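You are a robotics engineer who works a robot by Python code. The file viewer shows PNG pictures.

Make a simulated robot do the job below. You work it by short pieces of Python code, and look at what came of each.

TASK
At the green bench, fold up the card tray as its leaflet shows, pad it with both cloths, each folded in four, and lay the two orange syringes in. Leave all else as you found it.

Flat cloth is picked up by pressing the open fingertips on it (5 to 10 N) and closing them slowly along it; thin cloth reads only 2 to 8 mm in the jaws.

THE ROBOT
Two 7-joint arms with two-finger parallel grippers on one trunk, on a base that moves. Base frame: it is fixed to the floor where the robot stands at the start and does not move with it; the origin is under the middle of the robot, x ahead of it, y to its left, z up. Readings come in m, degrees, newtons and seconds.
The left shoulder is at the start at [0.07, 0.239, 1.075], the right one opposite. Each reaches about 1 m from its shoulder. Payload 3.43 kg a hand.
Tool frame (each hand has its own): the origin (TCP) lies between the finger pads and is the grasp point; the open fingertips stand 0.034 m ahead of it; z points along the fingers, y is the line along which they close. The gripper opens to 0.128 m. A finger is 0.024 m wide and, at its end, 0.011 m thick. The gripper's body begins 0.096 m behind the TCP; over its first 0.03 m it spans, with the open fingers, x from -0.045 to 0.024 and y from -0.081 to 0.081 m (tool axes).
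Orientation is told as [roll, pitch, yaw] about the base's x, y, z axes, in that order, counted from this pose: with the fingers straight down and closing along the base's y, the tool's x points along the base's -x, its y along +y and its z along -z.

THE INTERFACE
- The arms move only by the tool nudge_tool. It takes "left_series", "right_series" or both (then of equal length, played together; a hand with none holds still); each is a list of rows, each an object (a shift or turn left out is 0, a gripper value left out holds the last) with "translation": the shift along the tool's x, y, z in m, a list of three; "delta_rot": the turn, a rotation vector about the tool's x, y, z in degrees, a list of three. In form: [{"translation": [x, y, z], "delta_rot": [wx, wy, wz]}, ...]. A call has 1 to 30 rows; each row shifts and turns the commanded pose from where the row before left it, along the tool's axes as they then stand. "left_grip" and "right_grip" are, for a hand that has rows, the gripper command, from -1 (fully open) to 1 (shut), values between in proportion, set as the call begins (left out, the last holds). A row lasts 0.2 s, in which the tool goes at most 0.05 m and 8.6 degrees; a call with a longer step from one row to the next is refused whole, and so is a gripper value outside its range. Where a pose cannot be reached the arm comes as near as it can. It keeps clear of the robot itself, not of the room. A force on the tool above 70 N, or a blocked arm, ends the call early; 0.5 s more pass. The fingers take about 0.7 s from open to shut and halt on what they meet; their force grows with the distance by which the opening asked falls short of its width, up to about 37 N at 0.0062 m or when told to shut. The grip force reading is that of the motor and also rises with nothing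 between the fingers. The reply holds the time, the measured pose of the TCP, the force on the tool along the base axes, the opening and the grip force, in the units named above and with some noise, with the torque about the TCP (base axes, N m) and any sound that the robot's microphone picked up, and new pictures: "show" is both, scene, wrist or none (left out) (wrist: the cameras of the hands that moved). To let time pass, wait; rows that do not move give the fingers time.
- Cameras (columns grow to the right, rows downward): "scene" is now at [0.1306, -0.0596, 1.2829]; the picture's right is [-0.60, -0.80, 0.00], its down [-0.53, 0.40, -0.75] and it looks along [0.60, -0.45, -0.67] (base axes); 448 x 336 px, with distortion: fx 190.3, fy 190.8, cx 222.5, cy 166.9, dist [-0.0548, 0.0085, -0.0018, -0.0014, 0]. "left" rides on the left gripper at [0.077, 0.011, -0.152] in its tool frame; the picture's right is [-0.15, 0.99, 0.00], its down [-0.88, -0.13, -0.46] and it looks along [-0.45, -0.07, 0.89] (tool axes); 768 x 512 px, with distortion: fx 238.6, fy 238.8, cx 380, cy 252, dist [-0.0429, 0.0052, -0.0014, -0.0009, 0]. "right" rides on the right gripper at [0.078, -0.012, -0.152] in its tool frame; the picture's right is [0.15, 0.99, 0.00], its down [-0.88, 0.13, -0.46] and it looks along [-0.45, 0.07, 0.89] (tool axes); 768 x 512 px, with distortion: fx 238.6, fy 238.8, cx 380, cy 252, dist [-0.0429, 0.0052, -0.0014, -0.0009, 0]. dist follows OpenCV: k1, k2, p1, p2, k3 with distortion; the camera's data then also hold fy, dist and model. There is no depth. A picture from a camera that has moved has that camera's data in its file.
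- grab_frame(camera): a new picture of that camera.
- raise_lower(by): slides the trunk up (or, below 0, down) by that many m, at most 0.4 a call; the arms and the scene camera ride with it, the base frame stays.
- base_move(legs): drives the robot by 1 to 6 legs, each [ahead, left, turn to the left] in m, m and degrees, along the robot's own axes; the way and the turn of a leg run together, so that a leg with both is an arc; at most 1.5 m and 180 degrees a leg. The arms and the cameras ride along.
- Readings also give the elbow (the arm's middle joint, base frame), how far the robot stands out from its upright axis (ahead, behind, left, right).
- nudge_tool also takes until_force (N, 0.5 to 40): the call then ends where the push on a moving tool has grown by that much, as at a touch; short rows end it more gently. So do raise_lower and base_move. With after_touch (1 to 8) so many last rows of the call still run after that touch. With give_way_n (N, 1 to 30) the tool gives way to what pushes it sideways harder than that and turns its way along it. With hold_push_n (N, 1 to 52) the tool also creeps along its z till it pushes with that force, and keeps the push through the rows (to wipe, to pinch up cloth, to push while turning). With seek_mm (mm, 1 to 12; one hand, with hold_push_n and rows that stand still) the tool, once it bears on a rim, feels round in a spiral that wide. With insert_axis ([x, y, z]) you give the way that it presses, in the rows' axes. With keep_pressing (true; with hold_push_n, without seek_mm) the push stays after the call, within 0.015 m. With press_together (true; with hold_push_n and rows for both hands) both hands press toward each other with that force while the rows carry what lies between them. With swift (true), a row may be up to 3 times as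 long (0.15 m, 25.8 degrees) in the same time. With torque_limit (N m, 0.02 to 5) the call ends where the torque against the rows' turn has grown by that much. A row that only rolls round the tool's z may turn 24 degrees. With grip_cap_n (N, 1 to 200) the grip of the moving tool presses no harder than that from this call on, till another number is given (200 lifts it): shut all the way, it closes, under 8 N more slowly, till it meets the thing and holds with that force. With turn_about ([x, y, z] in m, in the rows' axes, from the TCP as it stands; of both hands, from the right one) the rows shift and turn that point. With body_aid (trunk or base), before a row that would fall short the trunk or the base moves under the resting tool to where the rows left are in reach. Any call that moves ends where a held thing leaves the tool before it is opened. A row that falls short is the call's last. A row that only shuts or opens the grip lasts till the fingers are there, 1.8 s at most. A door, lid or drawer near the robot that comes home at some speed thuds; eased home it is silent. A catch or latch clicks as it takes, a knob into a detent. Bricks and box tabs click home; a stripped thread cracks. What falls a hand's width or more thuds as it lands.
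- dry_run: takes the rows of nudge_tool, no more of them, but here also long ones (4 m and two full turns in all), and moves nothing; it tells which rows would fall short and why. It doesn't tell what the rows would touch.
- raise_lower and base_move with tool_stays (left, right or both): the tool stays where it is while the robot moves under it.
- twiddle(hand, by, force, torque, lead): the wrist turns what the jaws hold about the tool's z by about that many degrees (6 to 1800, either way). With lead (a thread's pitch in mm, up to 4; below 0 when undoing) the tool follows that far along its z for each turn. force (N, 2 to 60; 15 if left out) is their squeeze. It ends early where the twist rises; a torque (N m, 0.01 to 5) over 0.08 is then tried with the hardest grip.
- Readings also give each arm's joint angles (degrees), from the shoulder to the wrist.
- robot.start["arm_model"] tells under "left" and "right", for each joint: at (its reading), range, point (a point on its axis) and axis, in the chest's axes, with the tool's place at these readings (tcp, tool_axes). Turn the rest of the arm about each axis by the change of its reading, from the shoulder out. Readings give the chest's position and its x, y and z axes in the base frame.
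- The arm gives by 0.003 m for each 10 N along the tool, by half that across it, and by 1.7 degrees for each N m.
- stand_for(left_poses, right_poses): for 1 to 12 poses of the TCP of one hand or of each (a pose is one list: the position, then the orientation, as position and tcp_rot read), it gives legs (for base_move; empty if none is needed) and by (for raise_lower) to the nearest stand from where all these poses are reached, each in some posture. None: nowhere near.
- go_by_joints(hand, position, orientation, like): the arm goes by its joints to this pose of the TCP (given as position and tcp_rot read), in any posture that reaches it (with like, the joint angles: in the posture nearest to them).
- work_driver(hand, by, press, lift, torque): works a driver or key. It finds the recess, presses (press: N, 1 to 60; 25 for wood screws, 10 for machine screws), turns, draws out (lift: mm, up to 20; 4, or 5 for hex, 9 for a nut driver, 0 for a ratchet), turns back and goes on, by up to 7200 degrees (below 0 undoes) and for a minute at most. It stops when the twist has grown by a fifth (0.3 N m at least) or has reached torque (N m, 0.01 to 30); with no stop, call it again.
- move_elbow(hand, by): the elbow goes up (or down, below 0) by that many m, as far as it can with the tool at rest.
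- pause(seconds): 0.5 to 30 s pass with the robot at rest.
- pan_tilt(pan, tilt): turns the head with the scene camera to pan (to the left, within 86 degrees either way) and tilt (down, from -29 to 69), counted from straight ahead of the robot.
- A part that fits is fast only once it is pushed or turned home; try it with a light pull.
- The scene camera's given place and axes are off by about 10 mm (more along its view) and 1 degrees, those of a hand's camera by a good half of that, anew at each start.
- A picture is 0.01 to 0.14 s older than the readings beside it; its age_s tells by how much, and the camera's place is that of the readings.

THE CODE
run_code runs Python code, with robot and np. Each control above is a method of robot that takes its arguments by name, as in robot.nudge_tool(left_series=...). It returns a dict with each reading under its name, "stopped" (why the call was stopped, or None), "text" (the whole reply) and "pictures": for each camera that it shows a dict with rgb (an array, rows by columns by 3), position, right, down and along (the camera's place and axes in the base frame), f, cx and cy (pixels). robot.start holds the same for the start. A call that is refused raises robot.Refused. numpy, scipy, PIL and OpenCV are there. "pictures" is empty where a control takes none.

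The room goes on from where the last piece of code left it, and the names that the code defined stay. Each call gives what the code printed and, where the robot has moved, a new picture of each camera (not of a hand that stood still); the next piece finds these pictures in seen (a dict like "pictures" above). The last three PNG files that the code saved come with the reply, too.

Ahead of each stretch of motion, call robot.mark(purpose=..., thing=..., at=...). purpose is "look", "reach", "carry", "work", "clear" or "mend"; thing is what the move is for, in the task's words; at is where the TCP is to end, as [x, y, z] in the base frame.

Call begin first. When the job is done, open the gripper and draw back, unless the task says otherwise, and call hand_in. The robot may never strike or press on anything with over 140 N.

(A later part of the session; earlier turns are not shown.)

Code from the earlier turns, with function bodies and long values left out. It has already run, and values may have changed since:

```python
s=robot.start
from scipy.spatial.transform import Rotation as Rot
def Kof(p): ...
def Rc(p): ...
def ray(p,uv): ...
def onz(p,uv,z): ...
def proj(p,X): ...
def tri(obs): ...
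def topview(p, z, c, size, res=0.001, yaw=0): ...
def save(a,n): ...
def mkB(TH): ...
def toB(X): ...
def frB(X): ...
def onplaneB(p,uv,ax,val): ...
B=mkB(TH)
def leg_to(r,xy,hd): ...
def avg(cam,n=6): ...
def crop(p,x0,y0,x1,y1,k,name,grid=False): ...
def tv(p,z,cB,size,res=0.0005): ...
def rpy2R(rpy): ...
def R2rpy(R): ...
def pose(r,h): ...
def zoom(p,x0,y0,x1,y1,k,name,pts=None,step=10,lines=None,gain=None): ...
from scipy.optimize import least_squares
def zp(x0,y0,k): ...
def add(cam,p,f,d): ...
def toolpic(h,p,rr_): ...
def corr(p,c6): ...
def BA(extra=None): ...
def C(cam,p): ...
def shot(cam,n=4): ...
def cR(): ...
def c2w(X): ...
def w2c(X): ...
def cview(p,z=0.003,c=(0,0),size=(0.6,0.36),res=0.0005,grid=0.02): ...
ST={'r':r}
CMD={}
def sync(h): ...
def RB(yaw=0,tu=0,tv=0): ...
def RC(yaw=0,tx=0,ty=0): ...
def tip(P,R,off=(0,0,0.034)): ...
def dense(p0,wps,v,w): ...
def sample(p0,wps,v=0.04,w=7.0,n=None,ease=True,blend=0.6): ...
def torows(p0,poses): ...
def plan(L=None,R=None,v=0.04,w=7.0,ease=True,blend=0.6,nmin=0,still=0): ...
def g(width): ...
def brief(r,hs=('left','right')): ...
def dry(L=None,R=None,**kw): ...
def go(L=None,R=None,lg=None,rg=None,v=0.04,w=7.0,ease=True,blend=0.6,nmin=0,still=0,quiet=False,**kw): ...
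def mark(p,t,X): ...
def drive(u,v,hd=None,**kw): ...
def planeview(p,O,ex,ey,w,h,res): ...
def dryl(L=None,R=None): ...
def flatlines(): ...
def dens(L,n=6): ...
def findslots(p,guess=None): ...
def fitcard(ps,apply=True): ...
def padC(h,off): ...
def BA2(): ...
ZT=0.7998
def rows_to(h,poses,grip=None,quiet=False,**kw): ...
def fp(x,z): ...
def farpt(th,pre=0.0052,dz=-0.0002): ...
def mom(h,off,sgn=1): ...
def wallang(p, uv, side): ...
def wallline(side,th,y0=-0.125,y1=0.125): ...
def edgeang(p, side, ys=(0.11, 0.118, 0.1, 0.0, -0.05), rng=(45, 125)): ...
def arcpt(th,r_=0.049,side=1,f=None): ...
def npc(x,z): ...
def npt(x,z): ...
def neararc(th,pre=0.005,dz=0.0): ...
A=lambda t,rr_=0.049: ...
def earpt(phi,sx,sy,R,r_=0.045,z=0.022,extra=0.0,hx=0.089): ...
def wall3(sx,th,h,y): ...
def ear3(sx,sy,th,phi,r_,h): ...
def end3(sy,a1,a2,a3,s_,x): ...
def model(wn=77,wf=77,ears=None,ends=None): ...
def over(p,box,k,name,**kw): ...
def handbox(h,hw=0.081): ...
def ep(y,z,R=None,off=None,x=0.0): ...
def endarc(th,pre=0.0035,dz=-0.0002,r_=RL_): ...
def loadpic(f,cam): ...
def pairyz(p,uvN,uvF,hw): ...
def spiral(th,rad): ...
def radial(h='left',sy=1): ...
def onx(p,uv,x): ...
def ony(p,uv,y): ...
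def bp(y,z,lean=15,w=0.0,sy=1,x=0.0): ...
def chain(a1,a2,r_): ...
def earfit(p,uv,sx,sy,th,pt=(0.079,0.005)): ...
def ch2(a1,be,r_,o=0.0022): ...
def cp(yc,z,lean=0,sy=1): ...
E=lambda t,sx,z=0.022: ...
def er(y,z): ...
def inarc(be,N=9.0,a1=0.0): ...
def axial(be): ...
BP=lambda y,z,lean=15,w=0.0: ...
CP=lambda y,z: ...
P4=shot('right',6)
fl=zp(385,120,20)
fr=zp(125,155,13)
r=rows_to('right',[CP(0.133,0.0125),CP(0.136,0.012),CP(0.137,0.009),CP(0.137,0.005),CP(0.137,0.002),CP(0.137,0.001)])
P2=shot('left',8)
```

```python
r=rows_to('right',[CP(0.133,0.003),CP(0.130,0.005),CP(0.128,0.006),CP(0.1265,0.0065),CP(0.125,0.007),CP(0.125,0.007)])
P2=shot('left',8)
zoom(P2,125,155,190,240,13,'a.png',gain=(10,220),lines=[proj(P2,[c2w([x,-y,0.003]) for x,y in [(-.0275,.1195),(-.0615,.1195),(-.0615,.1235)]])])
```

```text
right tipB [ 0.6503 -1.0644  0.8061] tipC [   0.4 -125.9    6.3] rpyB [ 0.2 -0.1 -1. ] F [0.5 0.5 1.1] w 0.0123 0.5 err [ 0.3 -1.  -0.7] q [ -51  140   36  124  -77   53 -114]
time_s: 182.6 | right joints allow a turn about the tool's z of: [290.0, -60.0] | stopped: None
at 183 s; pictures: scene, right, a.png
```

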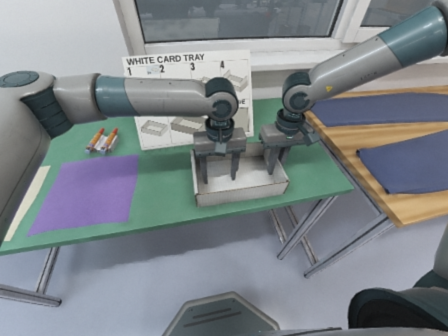

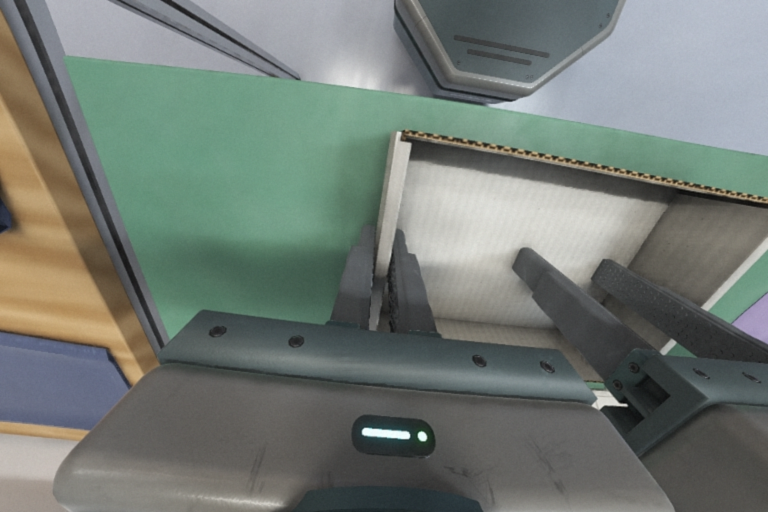

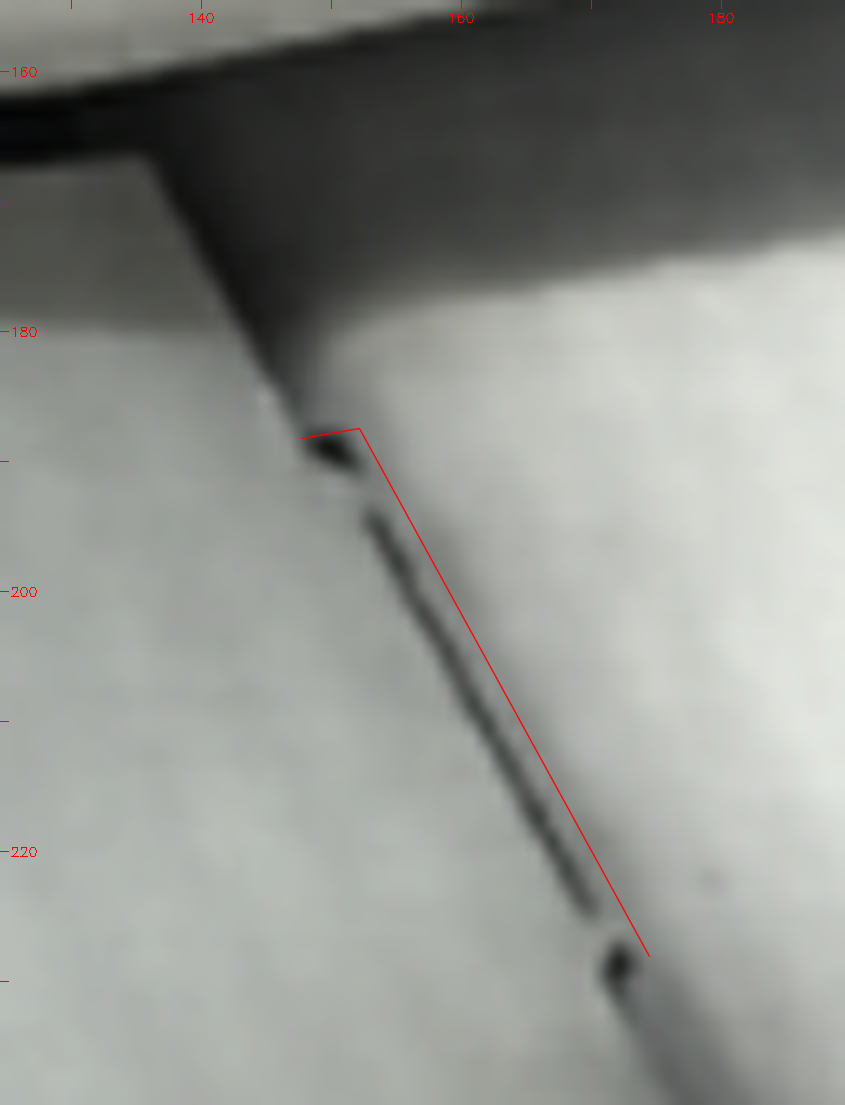

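```python
r=rows_to('right',[CP(0.125,0.008),CP(0.125,0.009),CP(0.125,0.009)],grip=0.018)
P2=shot('left',8)
zoom(P2,125,155,190,240,13,'a.png',gain=(10,220),lines=[proj(P2,[c2w([x,-y,0.003]) for x,y in [(-.0275,.1195),(-.0615,.1195),(-.0615,.1235)]])])
```

```text
right tipB [ 0.6502 -1.0638  0.8075] tipC [   0.2 -125.3    7.7] rpyB [ 0.4 -0.1 -1. ] F [-0.5  0.8 -1. ] w 0.0183 0.8 err [ 0.2 -0.5 -1.3] q [ -51  140   36  124  -77   53 -114]
time_s: 183.7 | right joints allow a turn about the tool's z of: [290.0, -60.0] | stopped: None
at 184 s; pictures: scene, right, a.png
```

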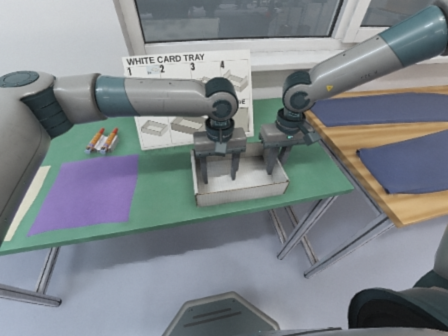

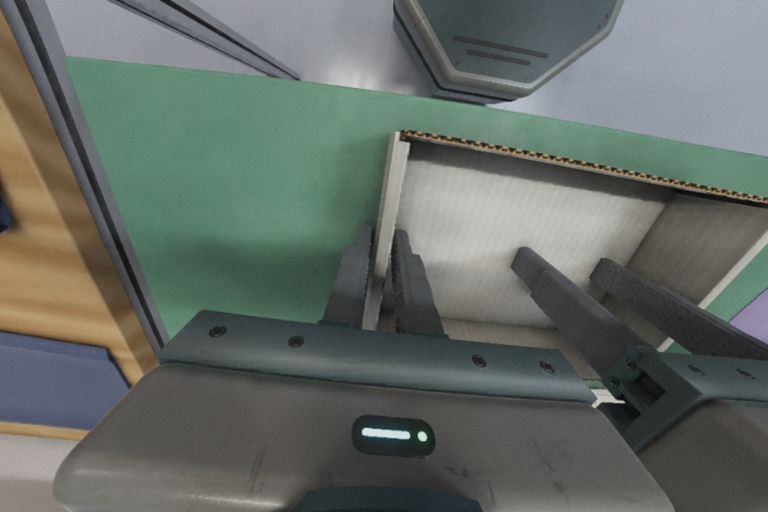

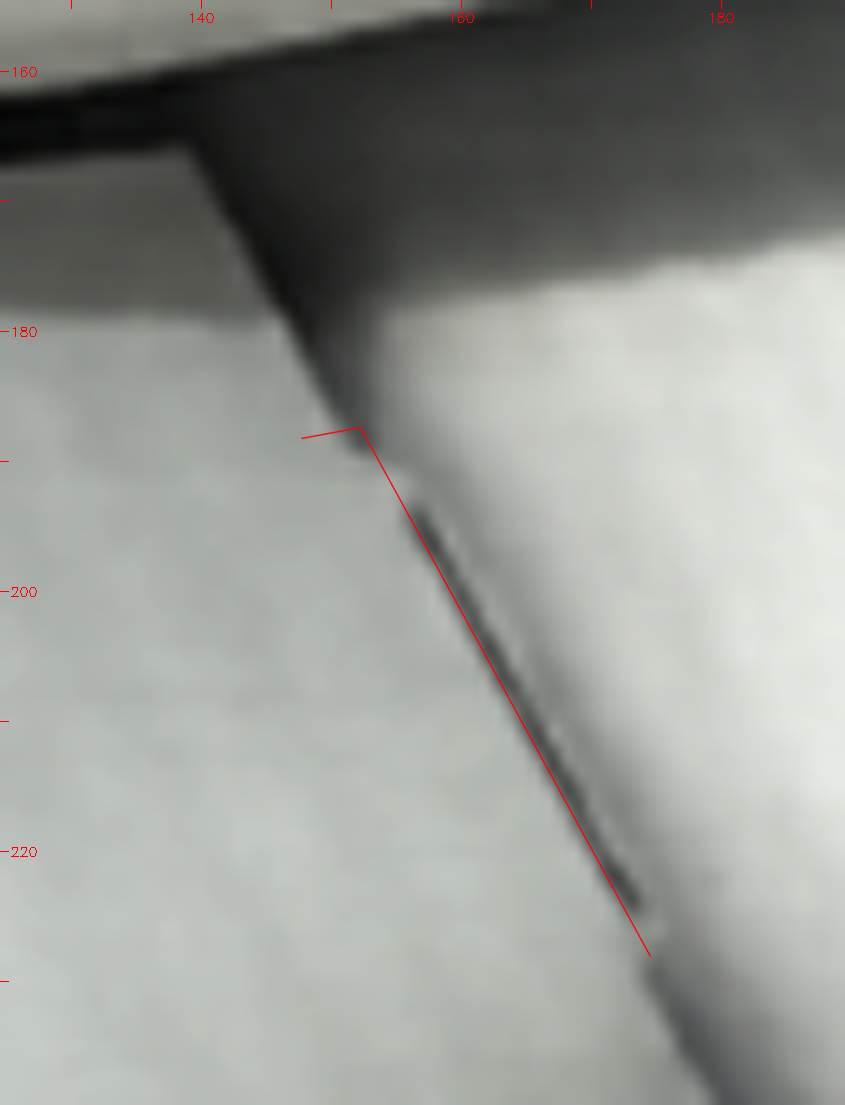

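```python
def handpts(t,R,w=0.0):
    P=[]
    def box(xr,yr,zr,n=5):
        g_=np.array(np.meshgrid(np.linspace(*xr,n),np.linspace(*yr,2*n),np.linspace(*zr,n))).reshape(3,-1).T; P.append(g_)
    box((-.024,.024),(-max(.066,w/2+.017),max(.066,w/2+.017)),(-.145,-.096)); box((-.045,-.02),(-.035,.035),(-.15,-.096)); box((.055,.10),(-.035,.035),(-.178,-.135))
    for z,rad in((-.15,.04),(-.18,.042),(-.21,.05),(-.236,.055),(-.27,.045)):
        a=np.linspace(0,6.283,20);P.append(np.c_[rad*np.cos(a),rad*np.sin(a),0*a+z])
    for s_ in(1,-1):
        box((-.012,.012),(s_*w/2,s_*(w/2+.0105)),(-.011,.034),4);box((-.012,.012),(s_*w/2,s_*(w/2+.015)),(-.096,-.011),6)
    return np.vstack(P)@R.T+t
from scipy.spatial import cKDTree
def gap(pl,pr,wl=0,wr=0): return cKDTree(handpts(*pl[:2],wl)).query(handpts(*pr[:2],wr))[0].min()
def lowpt(P,R):
    c=np.array([-0.010,0.006,0.0295]); return (c2w(P)+np.array([0,0,0.0042])-R@c,R)
pr=CP(0.1255,0.010)
for tx,ty in((18,42),(20,35),(25,30),(15,48)):
    Rp=RC(0,tx,ty); print(tx,ty,gap(lowpt([0.052,-0.1215,0.058],Rp),pr,0,0.009).round(4))
Rp=RC(0,18,42)
dryl(L=[cp(0.05,0.04),tip(c2w([0.03,-0.03,0.085]),RC(0,10,25)),lowpt([0.052,-0.1215,0.078],Rp),lowpt([0.052,-0.1215,0.058],Rp)])
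```

```text
18 42 0.0119
20 35 0.0127
25 30 0.0146
15 48 0.0161
every row is in reach
at 184 s; pictures: scene
```

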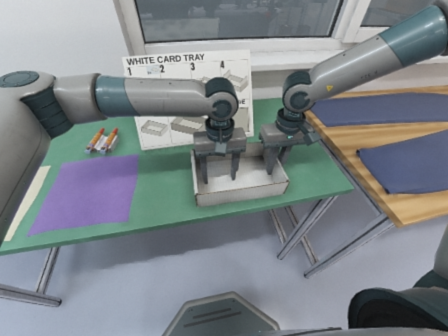

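```python
def gapinfo(pl,pr,wl=0,wr=0):
    A=handpts(*pl[:2],wl);Bp=handpts(*pr[:2],wr); d,i=cKDTree(A).query(Bp); j=d.argmin()
    return round(d[j],4),((A[i[j]]-pl[0])@pl[1]).round(3),((Bp[j]-pr[0])@pr[1]).round(3)
for x in(0.052,0.06):
  for tx,ty in((18,42),(22,42),(25,38),(20,48),(28,35)):
    print(x,tx,ty,gapinfo(lowpt([x,-0.1215,0.060],RC(0,tx,ty)),pr,0,0.009))
```

```text
0.052 18 42 (np.float64(0.0111), array([ 0.012, -0.015, -0.045]), array([-0.045,  0.035, -0.096]))
0.052 22 42 (np.float64(0.0161), array([ 0.012, -0.015, -0.045]), array([-0.045,  0.035, -0.096]))
0.052 25 38 (np.float64(0.0183), array([0.012, 0.009, 0.034]), array([-0.012,  0.007, -0.028]))
0.052 20 48 (np.float64(0.0183), array([0.012, 0.006, 0.034]), array([-0.012,  0.005, -0.028]))
0.052 28 35 (np.float64(0.0183), array([0.012, 0.01 , 0.034]), array([-0.012,  0.009, -0.028]))
0.06 18 42 (np.float64(0.0184), array([ 0.012, -0.015, -0.045]), array([-0.045,  0.035, -0.096]))
0.06 22 42 (np.float64(0.0232), array([ 0.012, -0.015, -0.028]), array([-0.045,  0.027, -0.096]))
0.06 25 38 (np.float64(0.0251), array([ 0.012, -0.015, -0.028]), array([-0.045,  0.027, -0.096]))
0.06 20 48 (np.float64(0.0235), array([ 0.012, -0.015, -0.028]), array([-0.045,  0.035, -0.096]))
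0.06 28 35 (np.float64(0.0262), array([0.012, 0.01 , 0.034]), array([-0.012,  0.009, -0.028]))
at 184 s; pictures: none, as the robot has not moved
```

```python
mark('mend','card tray, right inner wall',CP(0.1255,0.010))
r=rows_to('right',[CP(0.1255,0.010)]*4,grip=0.0085)
P2=shot('left',6)
zoom(P2,125,155,190,240,13,'a.png',gain=(10,220),lines=[proj(P2,[c2w([x,-y,0.003]) for x,y in [(-.0275,.1195),(-.0615,.1195),(-.0615,.1235)]])])
if r['right_grip_width']<0.0112:
    Rp=RC(0,25,38)
    mark('reach','card tray, top of the right end wall',lowpt([0.058,-0.1215,0.076],Rp))
    sync('left'); r=go(L=[tip(c2w([0.003,0.046,0.055]),RC(0,0,2))],v=0.028,ease=False); sync('left')
    r=go(L=[tip(c2w([0.02,0.0,0.08]),RC(0,8,14)),lowpt([0.056,-0.10,0.088],RC(0,23,35)),lowpt([0.058,-0.1215,0.076],Rp)+(0.012,)],lg=0.001,v=0.025,w=6.5,blend=0.5); brief(r,('right',))
```

```text
right tipB [ 0.6505 -1.0645  0.809 ] tipC [   0.6 -126.     9.2] rpyB [ 0.3  0.  -0.9] F [-0.5  1.   0.3] w 0.0099 7.5 err [ 0.5 -0.6 -0.8] q [ -51  140   36  123  -76   53 -114]
time_s: 184.7 | right joints allow a turn about the tool's z of: [290.0, -60.0] | stopped: None
left tipB [ 0.6547 -0.8907  0.8417] tipC [ 2.1 47.9 41.9] rpyB [-2.   0.5 -1. ] F [-0.   2.1 -0.4] w 0.0747 0.0 err [ -0.6   1.9 -13.1] q [ 95   7 -90 102  95 -87  94]
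time_s: 186.6 | left joints allow a turn about the tool's z of: [260.0, -80.0] | stopped: None
left tipB [ 0.6984 -1.0679  0.8828] tipC [  48.5 -128.6   83. ] rpyB [-40.1  23.   -9.4] F [1.7 3.  0.6] w 0.0228 0.0 err [ 0.5 -1.2 -1.5] q [ 80  -3 -73  67 112 -77  66]
time_s: 189.4 | left joints allow a turn about the tool's z of: [240.0, -130.0] | stopped: None
right tipB [ 0.651  -1.0651  0.8088] tipC [   1.1 -126.5    9. ] rpyB [ 0.1  0.1 -0.9] F [-0.4 -0.8  3.1] w 0.009 4.8 err [ 1.1 -1.1 -1. ] q [ -51  140   36  124  -76   54 -114]
time_s: 189.4 | left joints allow a turn about the tool's z of: [240.0, -130.0] | stopped: None
at 189 s; pictures: scene, right, left, a.png
```

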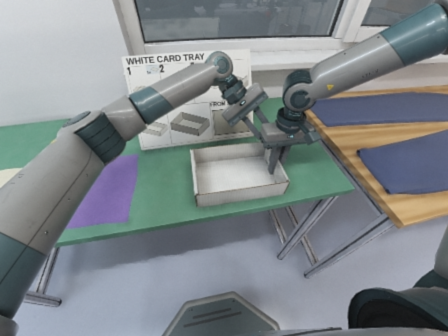

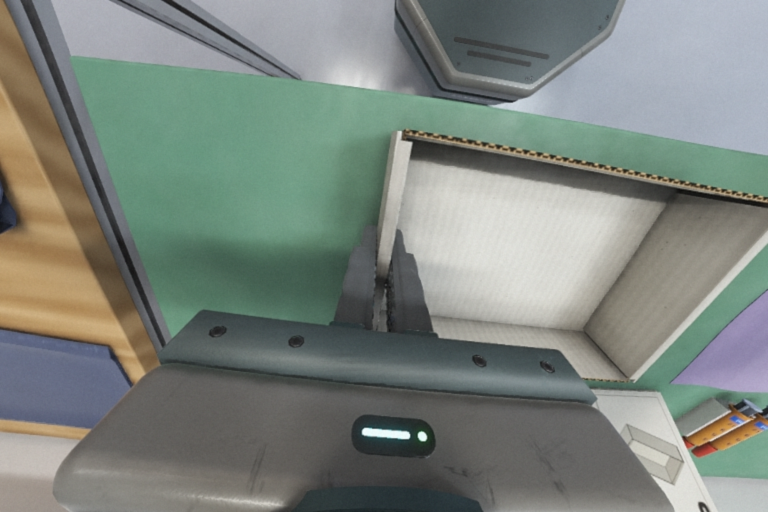

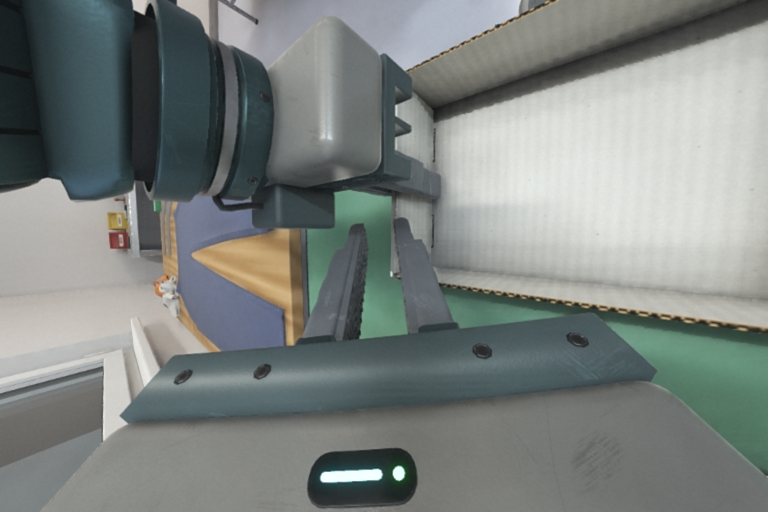

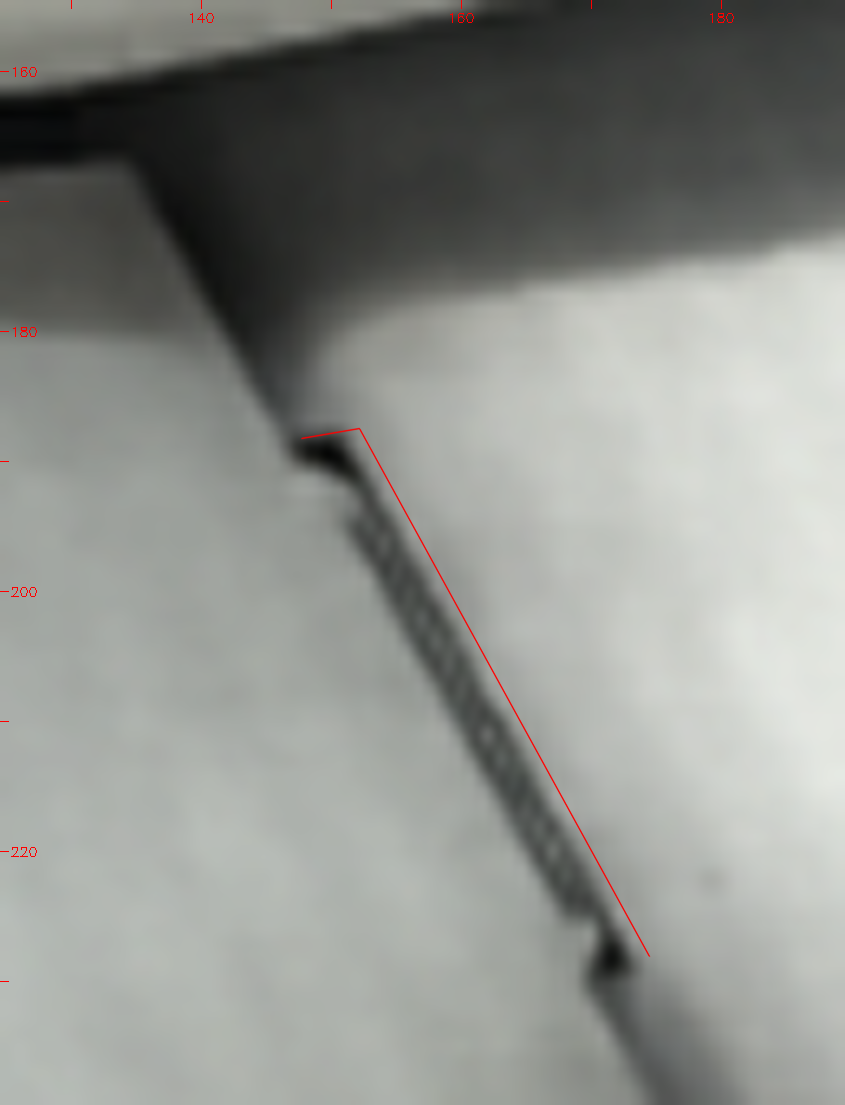

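```python
P2=shot('left',6);P4=shot('right',4)
r=robot.pause(seconds=0.5);ST['r']=r;brief(r)
t,R=pose(r,'left');w=r['left_grip_width']
for nm,c in(('lower finger back corner +x',(-0.010,w/2+0.006,0.0295)),('lower finger back corner -x',(0.010,w/2+0.006,0.0295)),('lower pad edge +x',(-0.011,w/2,0.0335)),('lower pad edge -x',(0.011,w/2,0.0335))): print(nm,(w2c(t+R@np.array(c))*1000).round(1))
zoom(P2,330,170,470,300,8,'a.png',lines=[proj(P2,[c2w([x,-0.1222,0.0687]) for x in np.linspace(-.08,.0815,20)])])
```

```text
left tipB [ 0.698  -1.0677  0.8833] tipC [  48.1 -128.4   83.5] rpyB [-40.5  22.8  -9.6] F [1.3 3.2 0.8] w 0.0 10.5 err [ 0.  -0.8 -1.1] q [ 80  -3 -73  68 111 -76  65]
right tipB [ 0.651  -1.0651  0.8088] tipC [   1.1 -126.5    9. ] rpyB [ 0.1  0.1 -0.9] F [-0.1 -0.9  3. ] w 0.009 4.7 err [ 1.1 -1.1 -1. ] q [ -51  140   36  124  -76   54 -114]
time_s: 190.6 | stopped: None
lower finger back corner +x [  58.2 -122.4   79.2]
lower finger back corner -x [  39.9 -119.6   86.9]
lower pad edge +x [  58.3 -129.6   79.6]
lower pad edge -x [  38.3 -126.6   88.1]
at 191 s; pictures: scene, left, a.png
```

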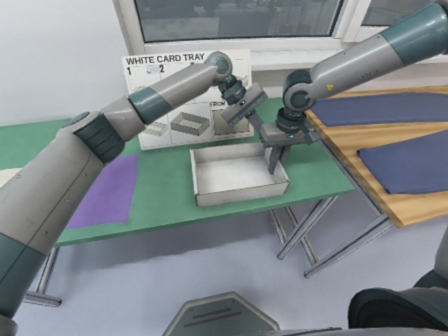

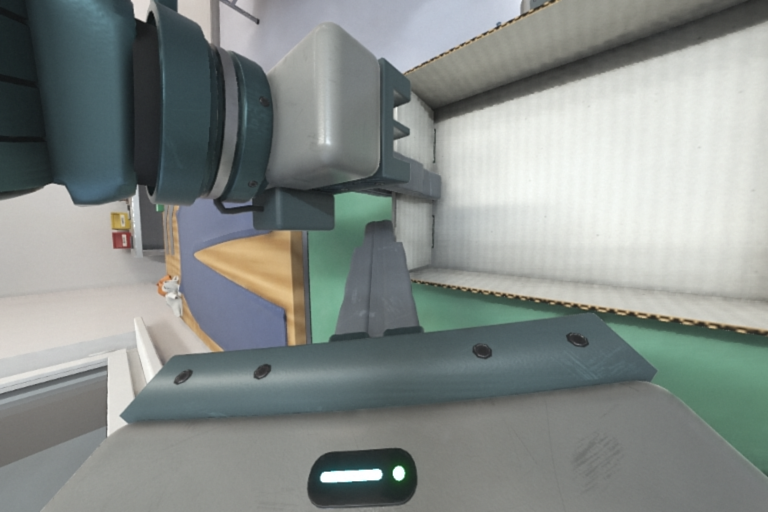

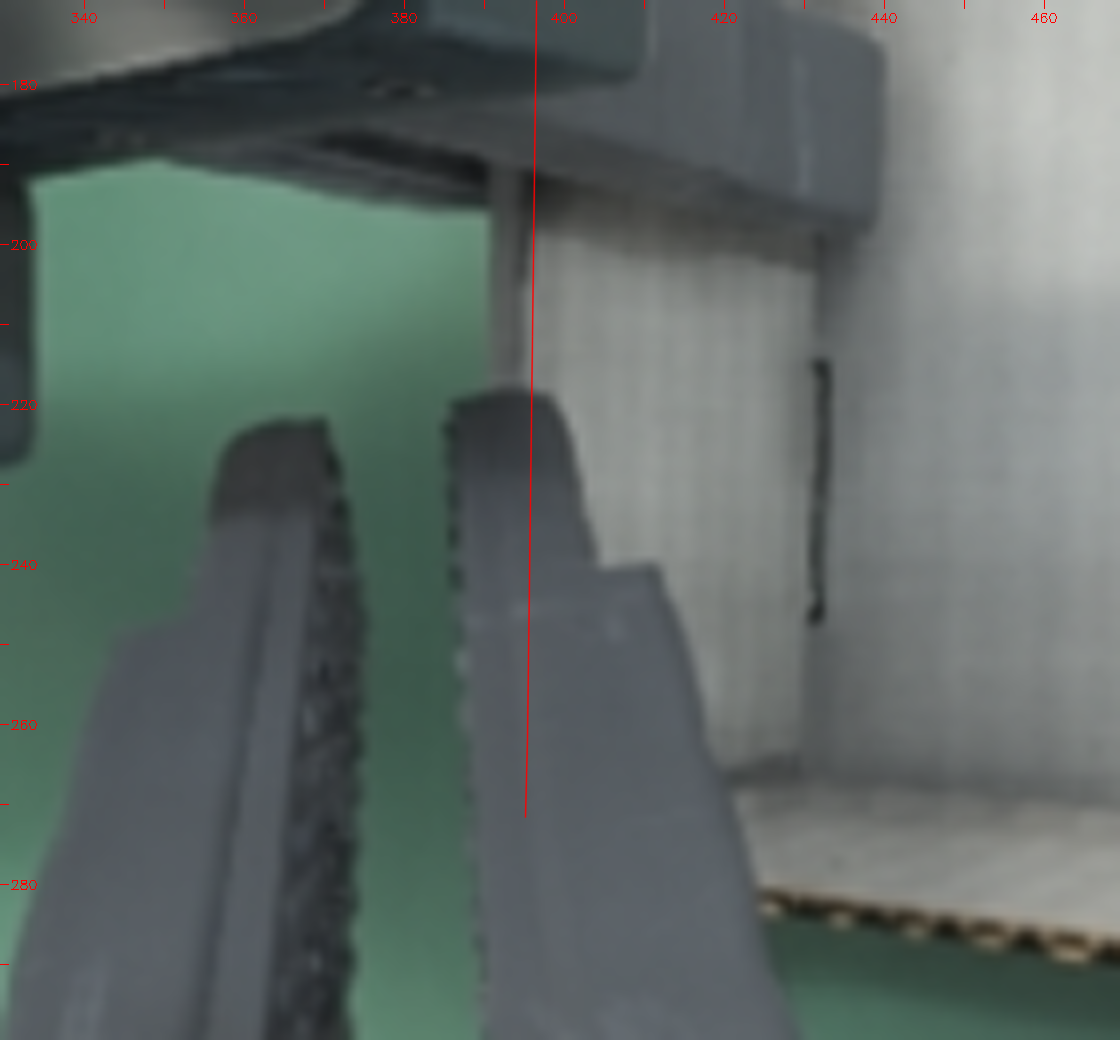

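```python
mark('work','card tray, top of the right end wall',lowpt([0.058,-0.1212,0.064],Rp))
r=rows_to('left',[lowpt([0.058,-0.1212,z],Rp) for z in(0.073,0.070,0.067,0.064,0.061,0.0585,0.056,0.056)]); brief(r,('right',))
t,R=pose(r,'left');print((w2c(t+R@np.array((-0.010,0.006,0.0295)))*1000).round(1))
```

```text
left tipB [ 0.6985 -1.068   0.8736] tipC [  48.6 -128.7   73.8] rpyB [-41.6  22.8 -10.1] F [-0.3  2.6 22.3] w 0.0 10.8 err [ 0.6 -1.   8.8] q [ 79  -2 -74  67 112 -75  64]
time_s: 192.6 | left joints allow a turn about the tool's z of: [230.0, -130.0] | heard: click, click | stopped: None
right tipB [ 0.6508 -1.0651  0.8083] tipC [   0.9 -126.6    8.5] rpyB [ 0.   0.  -0.9] F [ 1.9 -1.8  0.6] w 0.0096 6.4 err [ 0.9 -1.1 -1.5] q [ -51  140   36  124  -76   54 -114]
time_s: 192.6 | left joints allow a turn about the tool's z of: [230.0, -130.0] | heard: click, click | stopped: None
[  58.7 -122.8   69.3]
at 193 s; pictures: scene, left
```

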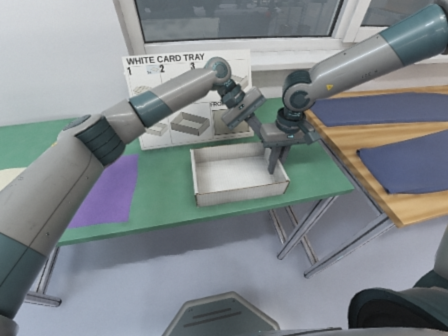

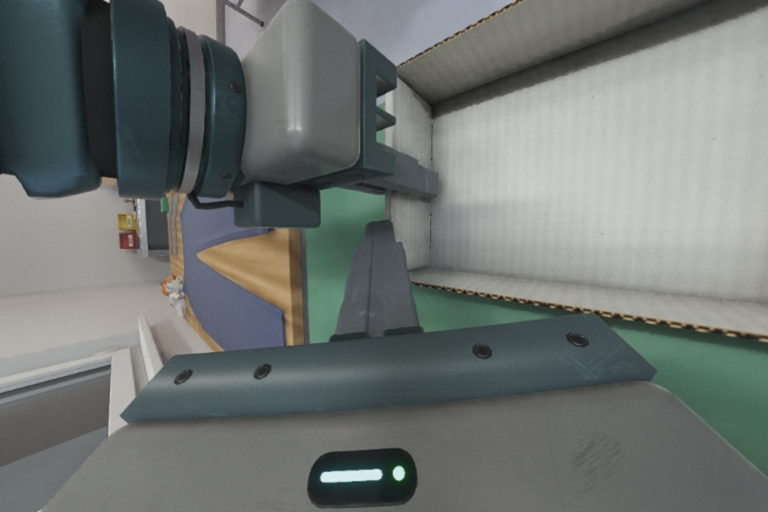

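```python
def TB(u,v,z,yaw=0,tu=0,tv=0): return tip(frB([u,v,ZT+z]),RB(yaw,tu,tv))
mark('clear','card tray',TB(0.74,-0.912,0.14,-90))
r=go(L=[lowpt([0.058,-0.112,0.080],Rp)],R=[CP(0.1255,0.012)],rg=0.022,v=0.02,ease=False,nmin=2,quiet=True)
Lw=[tip(c2w([0.05,-0.02,0.13]),RC(-10,12,20)),TB(0.73,-0.72,0.14,-75),TB(0.74,-0.685,0.14,-90)]
Rw_=[CP(0.1255,0.085),CP(0.122,0.125),TB(0.70,-0.98,0.14,-50),TB(0.74,-0.912,0.14,-90)]
P=plan(Lw,Rw_,v=0.035,w=7.5); print(len(P['left']),min(gap(a,b,0.035,0.035) for a,b in zip(P['left'],P['right'])))
print(robot.dry_run(**{h+'_series':torows(CMD[h],x) for h,x in P.items()})['text'])
```

```text
17 0.014705904672082803
right hand would fall short: row 14, 15, 16, 17 (row 14: joint 1, 2 at its end (1 is at the shoulder); short by 0.006 m and 2.0 degrees; the last pose is in reach with the trunk moved by -0.15 m; with body_aid the robot looks for a place from which the rows are in reach)
at 194 s; pictures: scene, right, left
```

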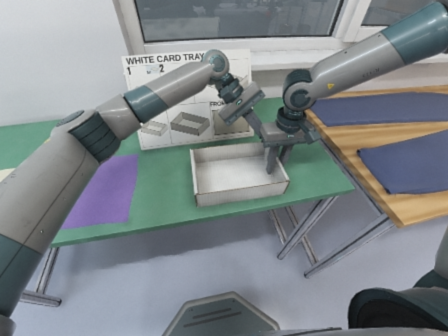

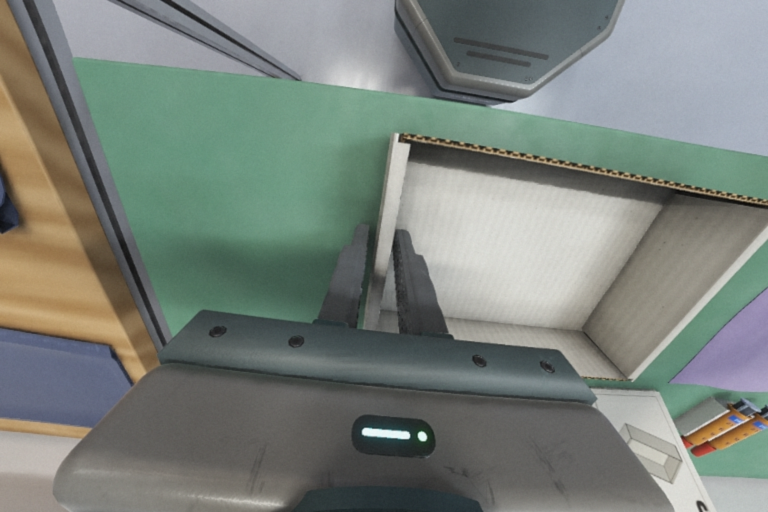

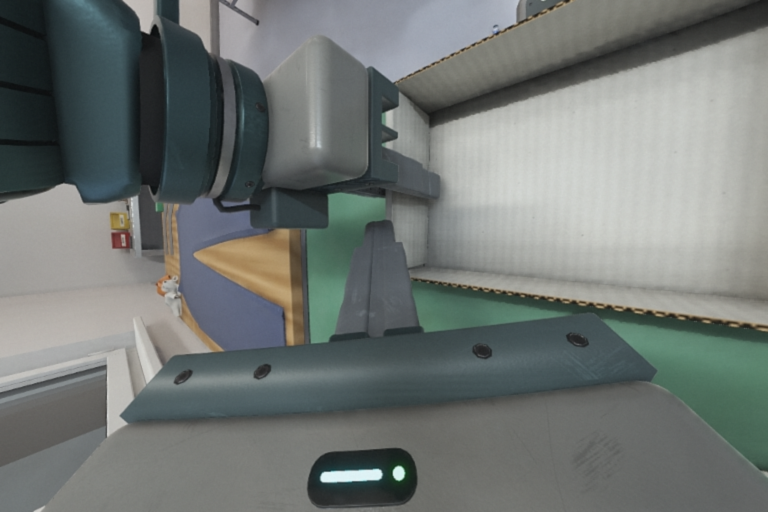

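```python
AM=s['arm_model']
def fk(h,q,full=False):
    m=AM[h]; T=np.eye(4); pts=[]
    for i in range(7):
        a=np.array(m['axis'][i]);a=a/np.linalg.norm(a);p=np.array(m['point'][i]); pts.append(T[:3,:3]@p+T[:3,3])
        Rj=Rot.from_rotvec(a*np.radians(q[i]-m['at'][i])).as_matrix(); M=np.eye(4);M[:3,:3]=Rj;M[:3,3]=p-Rj@p; T=T@M
    t=T[:3,:3]@np.array(m['tcp'])+T[:3,3]; R=T[:3,:3]@np.array(m['tool_axes']).T
    return (t,R,np.array(pts)) if full else (t,R)
def chest(r): return np.array(r['chest position']),np.array(r['chest axes']).T
cp_,cM=chest(ST['r'])
for h in('left','right'):
    t,R=fk(h,ST['r'][h+'_joint angles']); t0,R0_=pose(ST['r'],h); print(h,cM@t+cp_-t0,np.degrees(Rot.from_matrix((cM@R).T@R0_).magnitude()))
def ik(h,tc,Rc_,q0,wq=0.0005):
    rg=np.array(AM[h]['range'])
    def f(q):
        t,R=fk(h,q); return np.r_[(t-tc)*100,Rot.from_matrix(R.T@Rc_).as_rotvec()*20,(q-q0)*wq]
    so=least_squares(f,np.clip(q0,rg[:,0]+1,rg[:,1]-1),bounds=(rg[:,0],rg[:,1])); return so.x,np.linalg.norm(so.fun[:6])
def rel(a,l,z,yaw=0,tu=0,tv=0):  # fingertip ahead/left of the base middle, z above bench -> chest frame
    R=B.T@RB(yaw,tu,tv); return np.array([a-0.004,l,ZT+z-cp_[2]])-R[:,2]*0.034,R
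rng=np.random.default_rng(0)
for q0 in([100,20,-100,100,-90,90,-60],[100,20,100,100,-90,90,-60],[100,20,90,100,90,-90,0],[100,20,-90,100,90,-90,0],[100,20,90,100,-90,90,60]):
    q,e=ik('right',*rel(0.62,-0.112,0.14,-90),np.array(q0,float)); print(q.round(0),round(e,3),fk('right',q,True)[2][3].round(2))
```

```text
left [-0.0025  0.0021  0.0029] 0.24394056220485197
right [-0.0025  0.0021  0.0024] 0.2918199630055647
[107.  27. -95.  93. -75.  92. -25.] 0.0 [ 0.45 -0.4   0.11]
[ 129.  -23.  147.   76.   49.   84. -117.] 7.965 [ 0.4  -0.09  0.23]
[  92.  -23.  147.    2.  164. -115.  100.] 22.928 [ 0.47 -0.09 -0.01]
[ 114.   26. -107.   93.  112.  -83.  152.] 0.0 [ 0.43 -0.4   0.16]
[ 50. -23.   6. 113. 113. 115. 172.] 27.915 [ 0.39 -0.07 -0.23]
at 194 s; pictures: none, as the robot has not moved
```

```python
def jpath(h,qa,qb,n=9):
    for k in np.linspace(0,1,n):
        t,R,pts=fk(h,qa+(qb-qa)*k,True); tp=t+R[:,2]*0.034
        print('  tip a,l,z',(tp+[0.004,0,cp_[2]-ZT]).round(3),'tilt',round(np.degrees(np.arccos(-R[2,2]))),'elbow',(pts[3]+[0,0,cp_[2]-ZT]).round(2))
qn=np.array(ST['r']['right_joint angles'])
qa,e=ik('right',*rel(0.50,-0.265,0.16,0),qn);print(qa.round(0),e)
qb,e=ik('right',*rel(0.66,-0.112,0.14,-90),np.array([100,25,-90,93,-80,92,-25.]));print(qb.round(0),e)
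jpath('right',qa,qb)
qa2,e=ik('right',*rel(0.47,-0.60,0.16,-20),np.array([-20,110,20,110,-70,70,-140.]));print(qa2.round(0),e)
jpath('right',qa2,qb)
```

```text
[ -38.  137.   44.  118.  -59.   71. -125.] 3.128327681447973e-05
[102.  24. -90.  84. -79.  96. -30.] 1.4787093745987382e-05
code94:5: RuntimeWarning: invalid value encountered in arccos
  print('  tip a,l,z',(tp+[0.004,0,cp_[2]-ZT]).round(3),'tilt',round(np.degrees(np.arccos(-R[2,2]))),'elbow',(pts[3]+[0,0,cp_[2]-ZT]).round(2))
Traceback (most recent call last):
  File "code94", line 9, in <module>
    jpath('right',qa,qb)
    ~~~~~^^^^^^^^^^^^^^^
  File "code94", line 5, in jpath
    print('  tip a,l,z',(tp+[0.004,0,cp_[2]-ZT]).round(3),'tilt',round(np.degrees(np.arccos(-R[2,2]))),'elbow',(pts[3]+[0,0,cp_[2]-ZT]).round(2))
                                                                 ~~~~~^^^^^^^^^^^^^^^^^^^^^^^^^^^^^^^^
ValueError: cannot convert float NaN to integer
at 194 s; pictures: none, as the robot has not moved
```

```python
def jpath(h,qa,qb,n=9):
    for k in np.linspace(0,1,n):
        t,R,pts=fk(h,qa+(qb-qa)*k,True); tp=t+R[:,2]*0.034
        print('  tip a,l,z',(tp+[0.004,0,cp_[2]-ZT]).round(3),'tilt',round(np.degrees(np.arccos(np.clip(-R[2,2],-1,1)))),'elbow',(pts[3]+[0,0,cp_[2]-ZT]).round(2))
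jpath('right',qa,qb)
qa2,e=ik('right',*rel(0.47,-0.60,0.16,-20),np.array([-20,110,20,110,-70,70,-140.]));print(qa2.round(0),e)
jpath('right',qa2,qb)
```

```text
tip a,l,z [ 0.5   -0.265  0.16 ] tilt 0 elbow [ 0.29 -0.51  0.53]
  tip a,l,z [ 0.504 -0.406  0.196] tilt 7 elbow [ 0.18 -0.59  0.5 ]
  tip a,l,z [ 0.483 -0.498  0.177] tilt 15 elbow [ 0.1  -0.64  0.42]
  tip a,l,z [ 0.48  -0.519  0.118] tilt 24 elbow [ 0.09 -0.66  0.32]
  tip a,l,z [ 0.511 -0.47   0.059] tilt 32 elbow [ 0.14 -0.66  0.23]
  tip a,l,z [ 0.561 -0.373  0.032] tilt 36 elbow [ 0.23 -0.62  0.18]
  tip a,l,z [ 0.606 -0.261  0.043] tilt 33 elbow [ 0.33 -0.56  0.19]
  tip a,l,z [ 0.636 -0.167  0.08 ] tilt 20 elbow [ 0.42 -0.48  0.26]
  tip a,l,z [ 0.66  -0.112  0.14 ] tilt 0 elbow [ 0.46 -0.38  0.37]
[ -12.  111.   13.   97.  -70.   88. -149.] 1.960706084231884e-05
  tip a,l,z [ 0.47 -0.6   0.16] tilt 0 elbow [ 0.13 -0.64  0.43]
  tip a,l,z [ 0.446 -0.618  0.106] tilt 9 elbow [ 0.1  -0.66  0.36]
  tip a,l,z [ 0.454 -0.59   0.046] tilt 19 elbow [ 0.1  -0.67  0.28]
  tip a,l,z [ 0.49  -0.523  0.001] tilt 27 elbow [ 0.14 -0.65  0.21]
  tip a,l,z [ 0.54  -0.433 -0.015] tilt 32 elbow [ 0.21 -0.63  0.17]
  tip a,l,z [ 0.587 -0.333 -0.002] tilt 32 elbow [ 0.3  -0.58  0.17]
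  tip a,l,z [ 0.622 -0.239  0.034] tilt 26 elbow [ 0.38 -0.53  0.21]
  tip a,l,z [ 0.644 -0.163  0.082] tilt 16 elbow [ 0.43 -0.46  0.28]
  tip a,l,z [ 0.66  -0.112  0.14 ] tilt 0 elbow [ 0.46 -0.38  0.37]
at 194 s; pictures: none, as the robot has not moved
```

```python
qa,e=ik('right',*rel(0.50,-0.265,0.14,0),qn)
for tgt,q0 in (((0.42,-0.50,0.20,-60),[95,72,-85,120,-85,90,-70]),((0.45,-0.45,0.22,-70),[110,66,-100,120,-85,90,-60]),((0.40,-0.52,0.2,-70),[80,78,-70,120,-85,90,-70])):
    qb,e=ik('right',*rel(*tgt),np.array(q0,float));print(tgt,qb.round(0),round(e,4)); jpath('right',qa,qb,7)
```

```text
(0.42, -0.5, 0.2, -60) [111.  81. -81. 114. -74. 115. -83.] 0.0
  tip a,l,z [ 0.5   -0.265  0.14 ] tilt 0 elbow [ 0.29 -0.51  0.52]
  tip a,l,z [ 0.474 -0.419  0.21 ] tilt 8 elbow [ 0.16 -0.57  0.54]
  tip a,l,z [ 0.413 -0.517  0.226] tilt 8 elbow [ 0.06 -0.61  0.49]
  tip a,l,z [ 0.372 -0.553  0.198] tilt 7 elbow [ 0.01 -0.65  0.4 ]
  tip a,l,z [ 0.37  -0.543  0.166] tilt 10 elbow [ 0.03 -0.66  0.33]
  tip a,l,z [ 0.394 -0.517  0.163] tilt 8 elbow [ 0.09 -0.67  0.29]
  tip a,l,z [ 0.42 -0.5   0.2 ] tilt 0 elbow [ 0.16 -0.66  0.32]
(0.45, -0.45, 0.22, -70) [122.  73. -94. 113. -70. 111. -67.] 0.0
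  tip a,l,z [ 0.5   -0.265  0.14 ] tilt 0 elbow [ 0.29 -0.51  0.52]
  tip a,l,z [ 0.471 -0.425  0.209] tilt 7 elbow [ 0.15 -0.57  0.53]
  tip a,l,z [ 0.412 -0.515  0.214] tilt 8 elbow [ 0.05 -0.62  0.47]
  tip a,l,z [ 0.384 -0.532  0.177] tilt 12 elbow [ 0.02 -0.65  0.37]
  tip a,l,z [ 0.398 -0.502  0.151] tilt 16 elbow [ 0.06 -0.67  0.3 ]
  tip a,l,z [ 0.429 -0.464  0.164] tilt 13 elbow [ 0.14 -0.66  0.3 ]
  tip a,l,z [ 0.45 -0.45  0.22] tilt 0 elbow [ 0.2  -0.64  0.36]
(0.4, -0.52, 0.2, -70) [125.  85. -96. 115. -74. 115. -76.] 0.0004
  tip a,l,z [ 0.5   -0.265  0.14 ] tilt 0 elbow [ 0.29 -0.51  0.52]
  tip a,l,z [ 0.47  -0.429  0.217] tilt 9 elbow [ 0.15 -0.57  0.54]
  tip a,l,z [ 0.4   -0.531  0.232] tilt 8 elbow [ 0.04 -0.61  0.49]
  tip a,l,z [ 0.355 -0.565  0.198] tilt 7 elbow [-0.01 -0.64  0.4 ]
  tip a,l,z [ 0.354 -0.554  0.163] tilt 10 elbow [ 0.01 -0.66  0.32]
  tip a,l,z [ 0.379 -0.529  0.16 ] tilt 9 elbow [ 0.07 -0.67  0.29]
  tip a,l,z [ 0.4  -0.52  0.2 ] tilt 0 elbow [ 0.13 -0.66  0.32]
at 194 s; pictures: none, as the robot has not moved
```

```python
import inspect
brief(ST['r'],['left','right'])
```

```text
left tipB [ 0.6984 -1.0583  0.8868] tipC [  48.4 -119.    87. ] rpyB [-40.3  22.9  -9.5] F [0.8 2.6 0.4] w 0.0 11.2 err [ 0.4 -0.9 -1.5] q [ 80  -1 -73  69 112 -76  66]
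right tipB [ 0.6503 -1.0642  0.8104] tipC [   0.4 -125.7   10.6] rpyB [ 0.1  0.1 -0.9] F [ 0.1 -0.8 -0.2] w 0.0225 0.1 err [ 0.4 -0.3 -1.4] q [ -50  140   36  124  -76   54 -114]
time_s: 194.3 | left joints allow a turn about the tool's z of: [240.0, -130.0] | right joints allow a turn about the tool's z of: [290.0, -60.0] | stopped: None
at 194 s; pictures: none, as the robot has not moved
```

```python
ps=shot('scene'); pl=shot('left',2)
from PIL import Image
Image.fromarray(np.clip(ps['rgb'],0,255).astype(np.uint8)).resize((1344,1008),Image.LANCZOS).save('s.png')
Image.fromarray(np.clip(pl['rgb'],0,255).astype(np.uint8)).save('l.png')
print(ST['r']['text'])
print(AM['left']['range'],AM['right']['range'])
```

```text
time_s: 194.3
left_position: [0.4149, -1.1886, 0.9107]
left_tcp_rot: [-40.3, 22.9, -24.7]
left_ft_force: [1.5, 2.3, 0.4]
left_moment: [-0.18, 0.17, 0.11]
left_grip_width: 0.0
left_finger_force: 11.2
left_joint angles: [80.5, -1.4, -73.1, 68.9, 112.3, -76.5, 65.7]
left_elbow: [0.464, -0.753, 1.017]
right_position: [0.3486, -1.1976, 0.8444]
right_tcp_rot: [0.1, 0.1, -16.1]
right_ft_force: [-0.1, -0.8, -0.2]
right_moment: [0.14, -0.01, 0.0]
right_grip_width: 0.0225
right_finger_force: 0.1
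right_joint angles: [-50.4, 140.4, 36.1, 123.9, -76.3, 53.7, -113.7]
right_elbow: [0.143, -1.387, 1.276]
left joints allow a turn about the tool's z of: [240.0, -130.0]
right joints allow a turn about the tool's z of: [290.0, -60.0]
trunk travel left (down, up): [-0.559, 0.381]
robot x, y, heading: [-0.0657, -0.8149, -15.1]
stands out: [0.72, 0.3, 0.3, 0.58]
chest position: [-0.0601, -0.8169, 1.0779]
chest axes: [[0.9648, -0.2628, -0.0044], [0.2628, 0.9648, 0.0015], [0.0038, -0.0026, 1.0]]
head pan, tilt: [-12.1, 48.0]
[[-66.0, 170.0], [-23.0, 147.0], [-147.0, 147.0], [2.0, 144.0], [-164.0, 164.0], [-115.0, 115.0], [-172.0, 172.0]] [[-66.0, 170.0], [-23.0, 147.0], [-147.0, 147.0], [2.0, 144.0], [-164.0, 164.0], [-115.0, 115.0], [-172.0, 172.0]]
at 194 s; pictures: s.png, l.png
```

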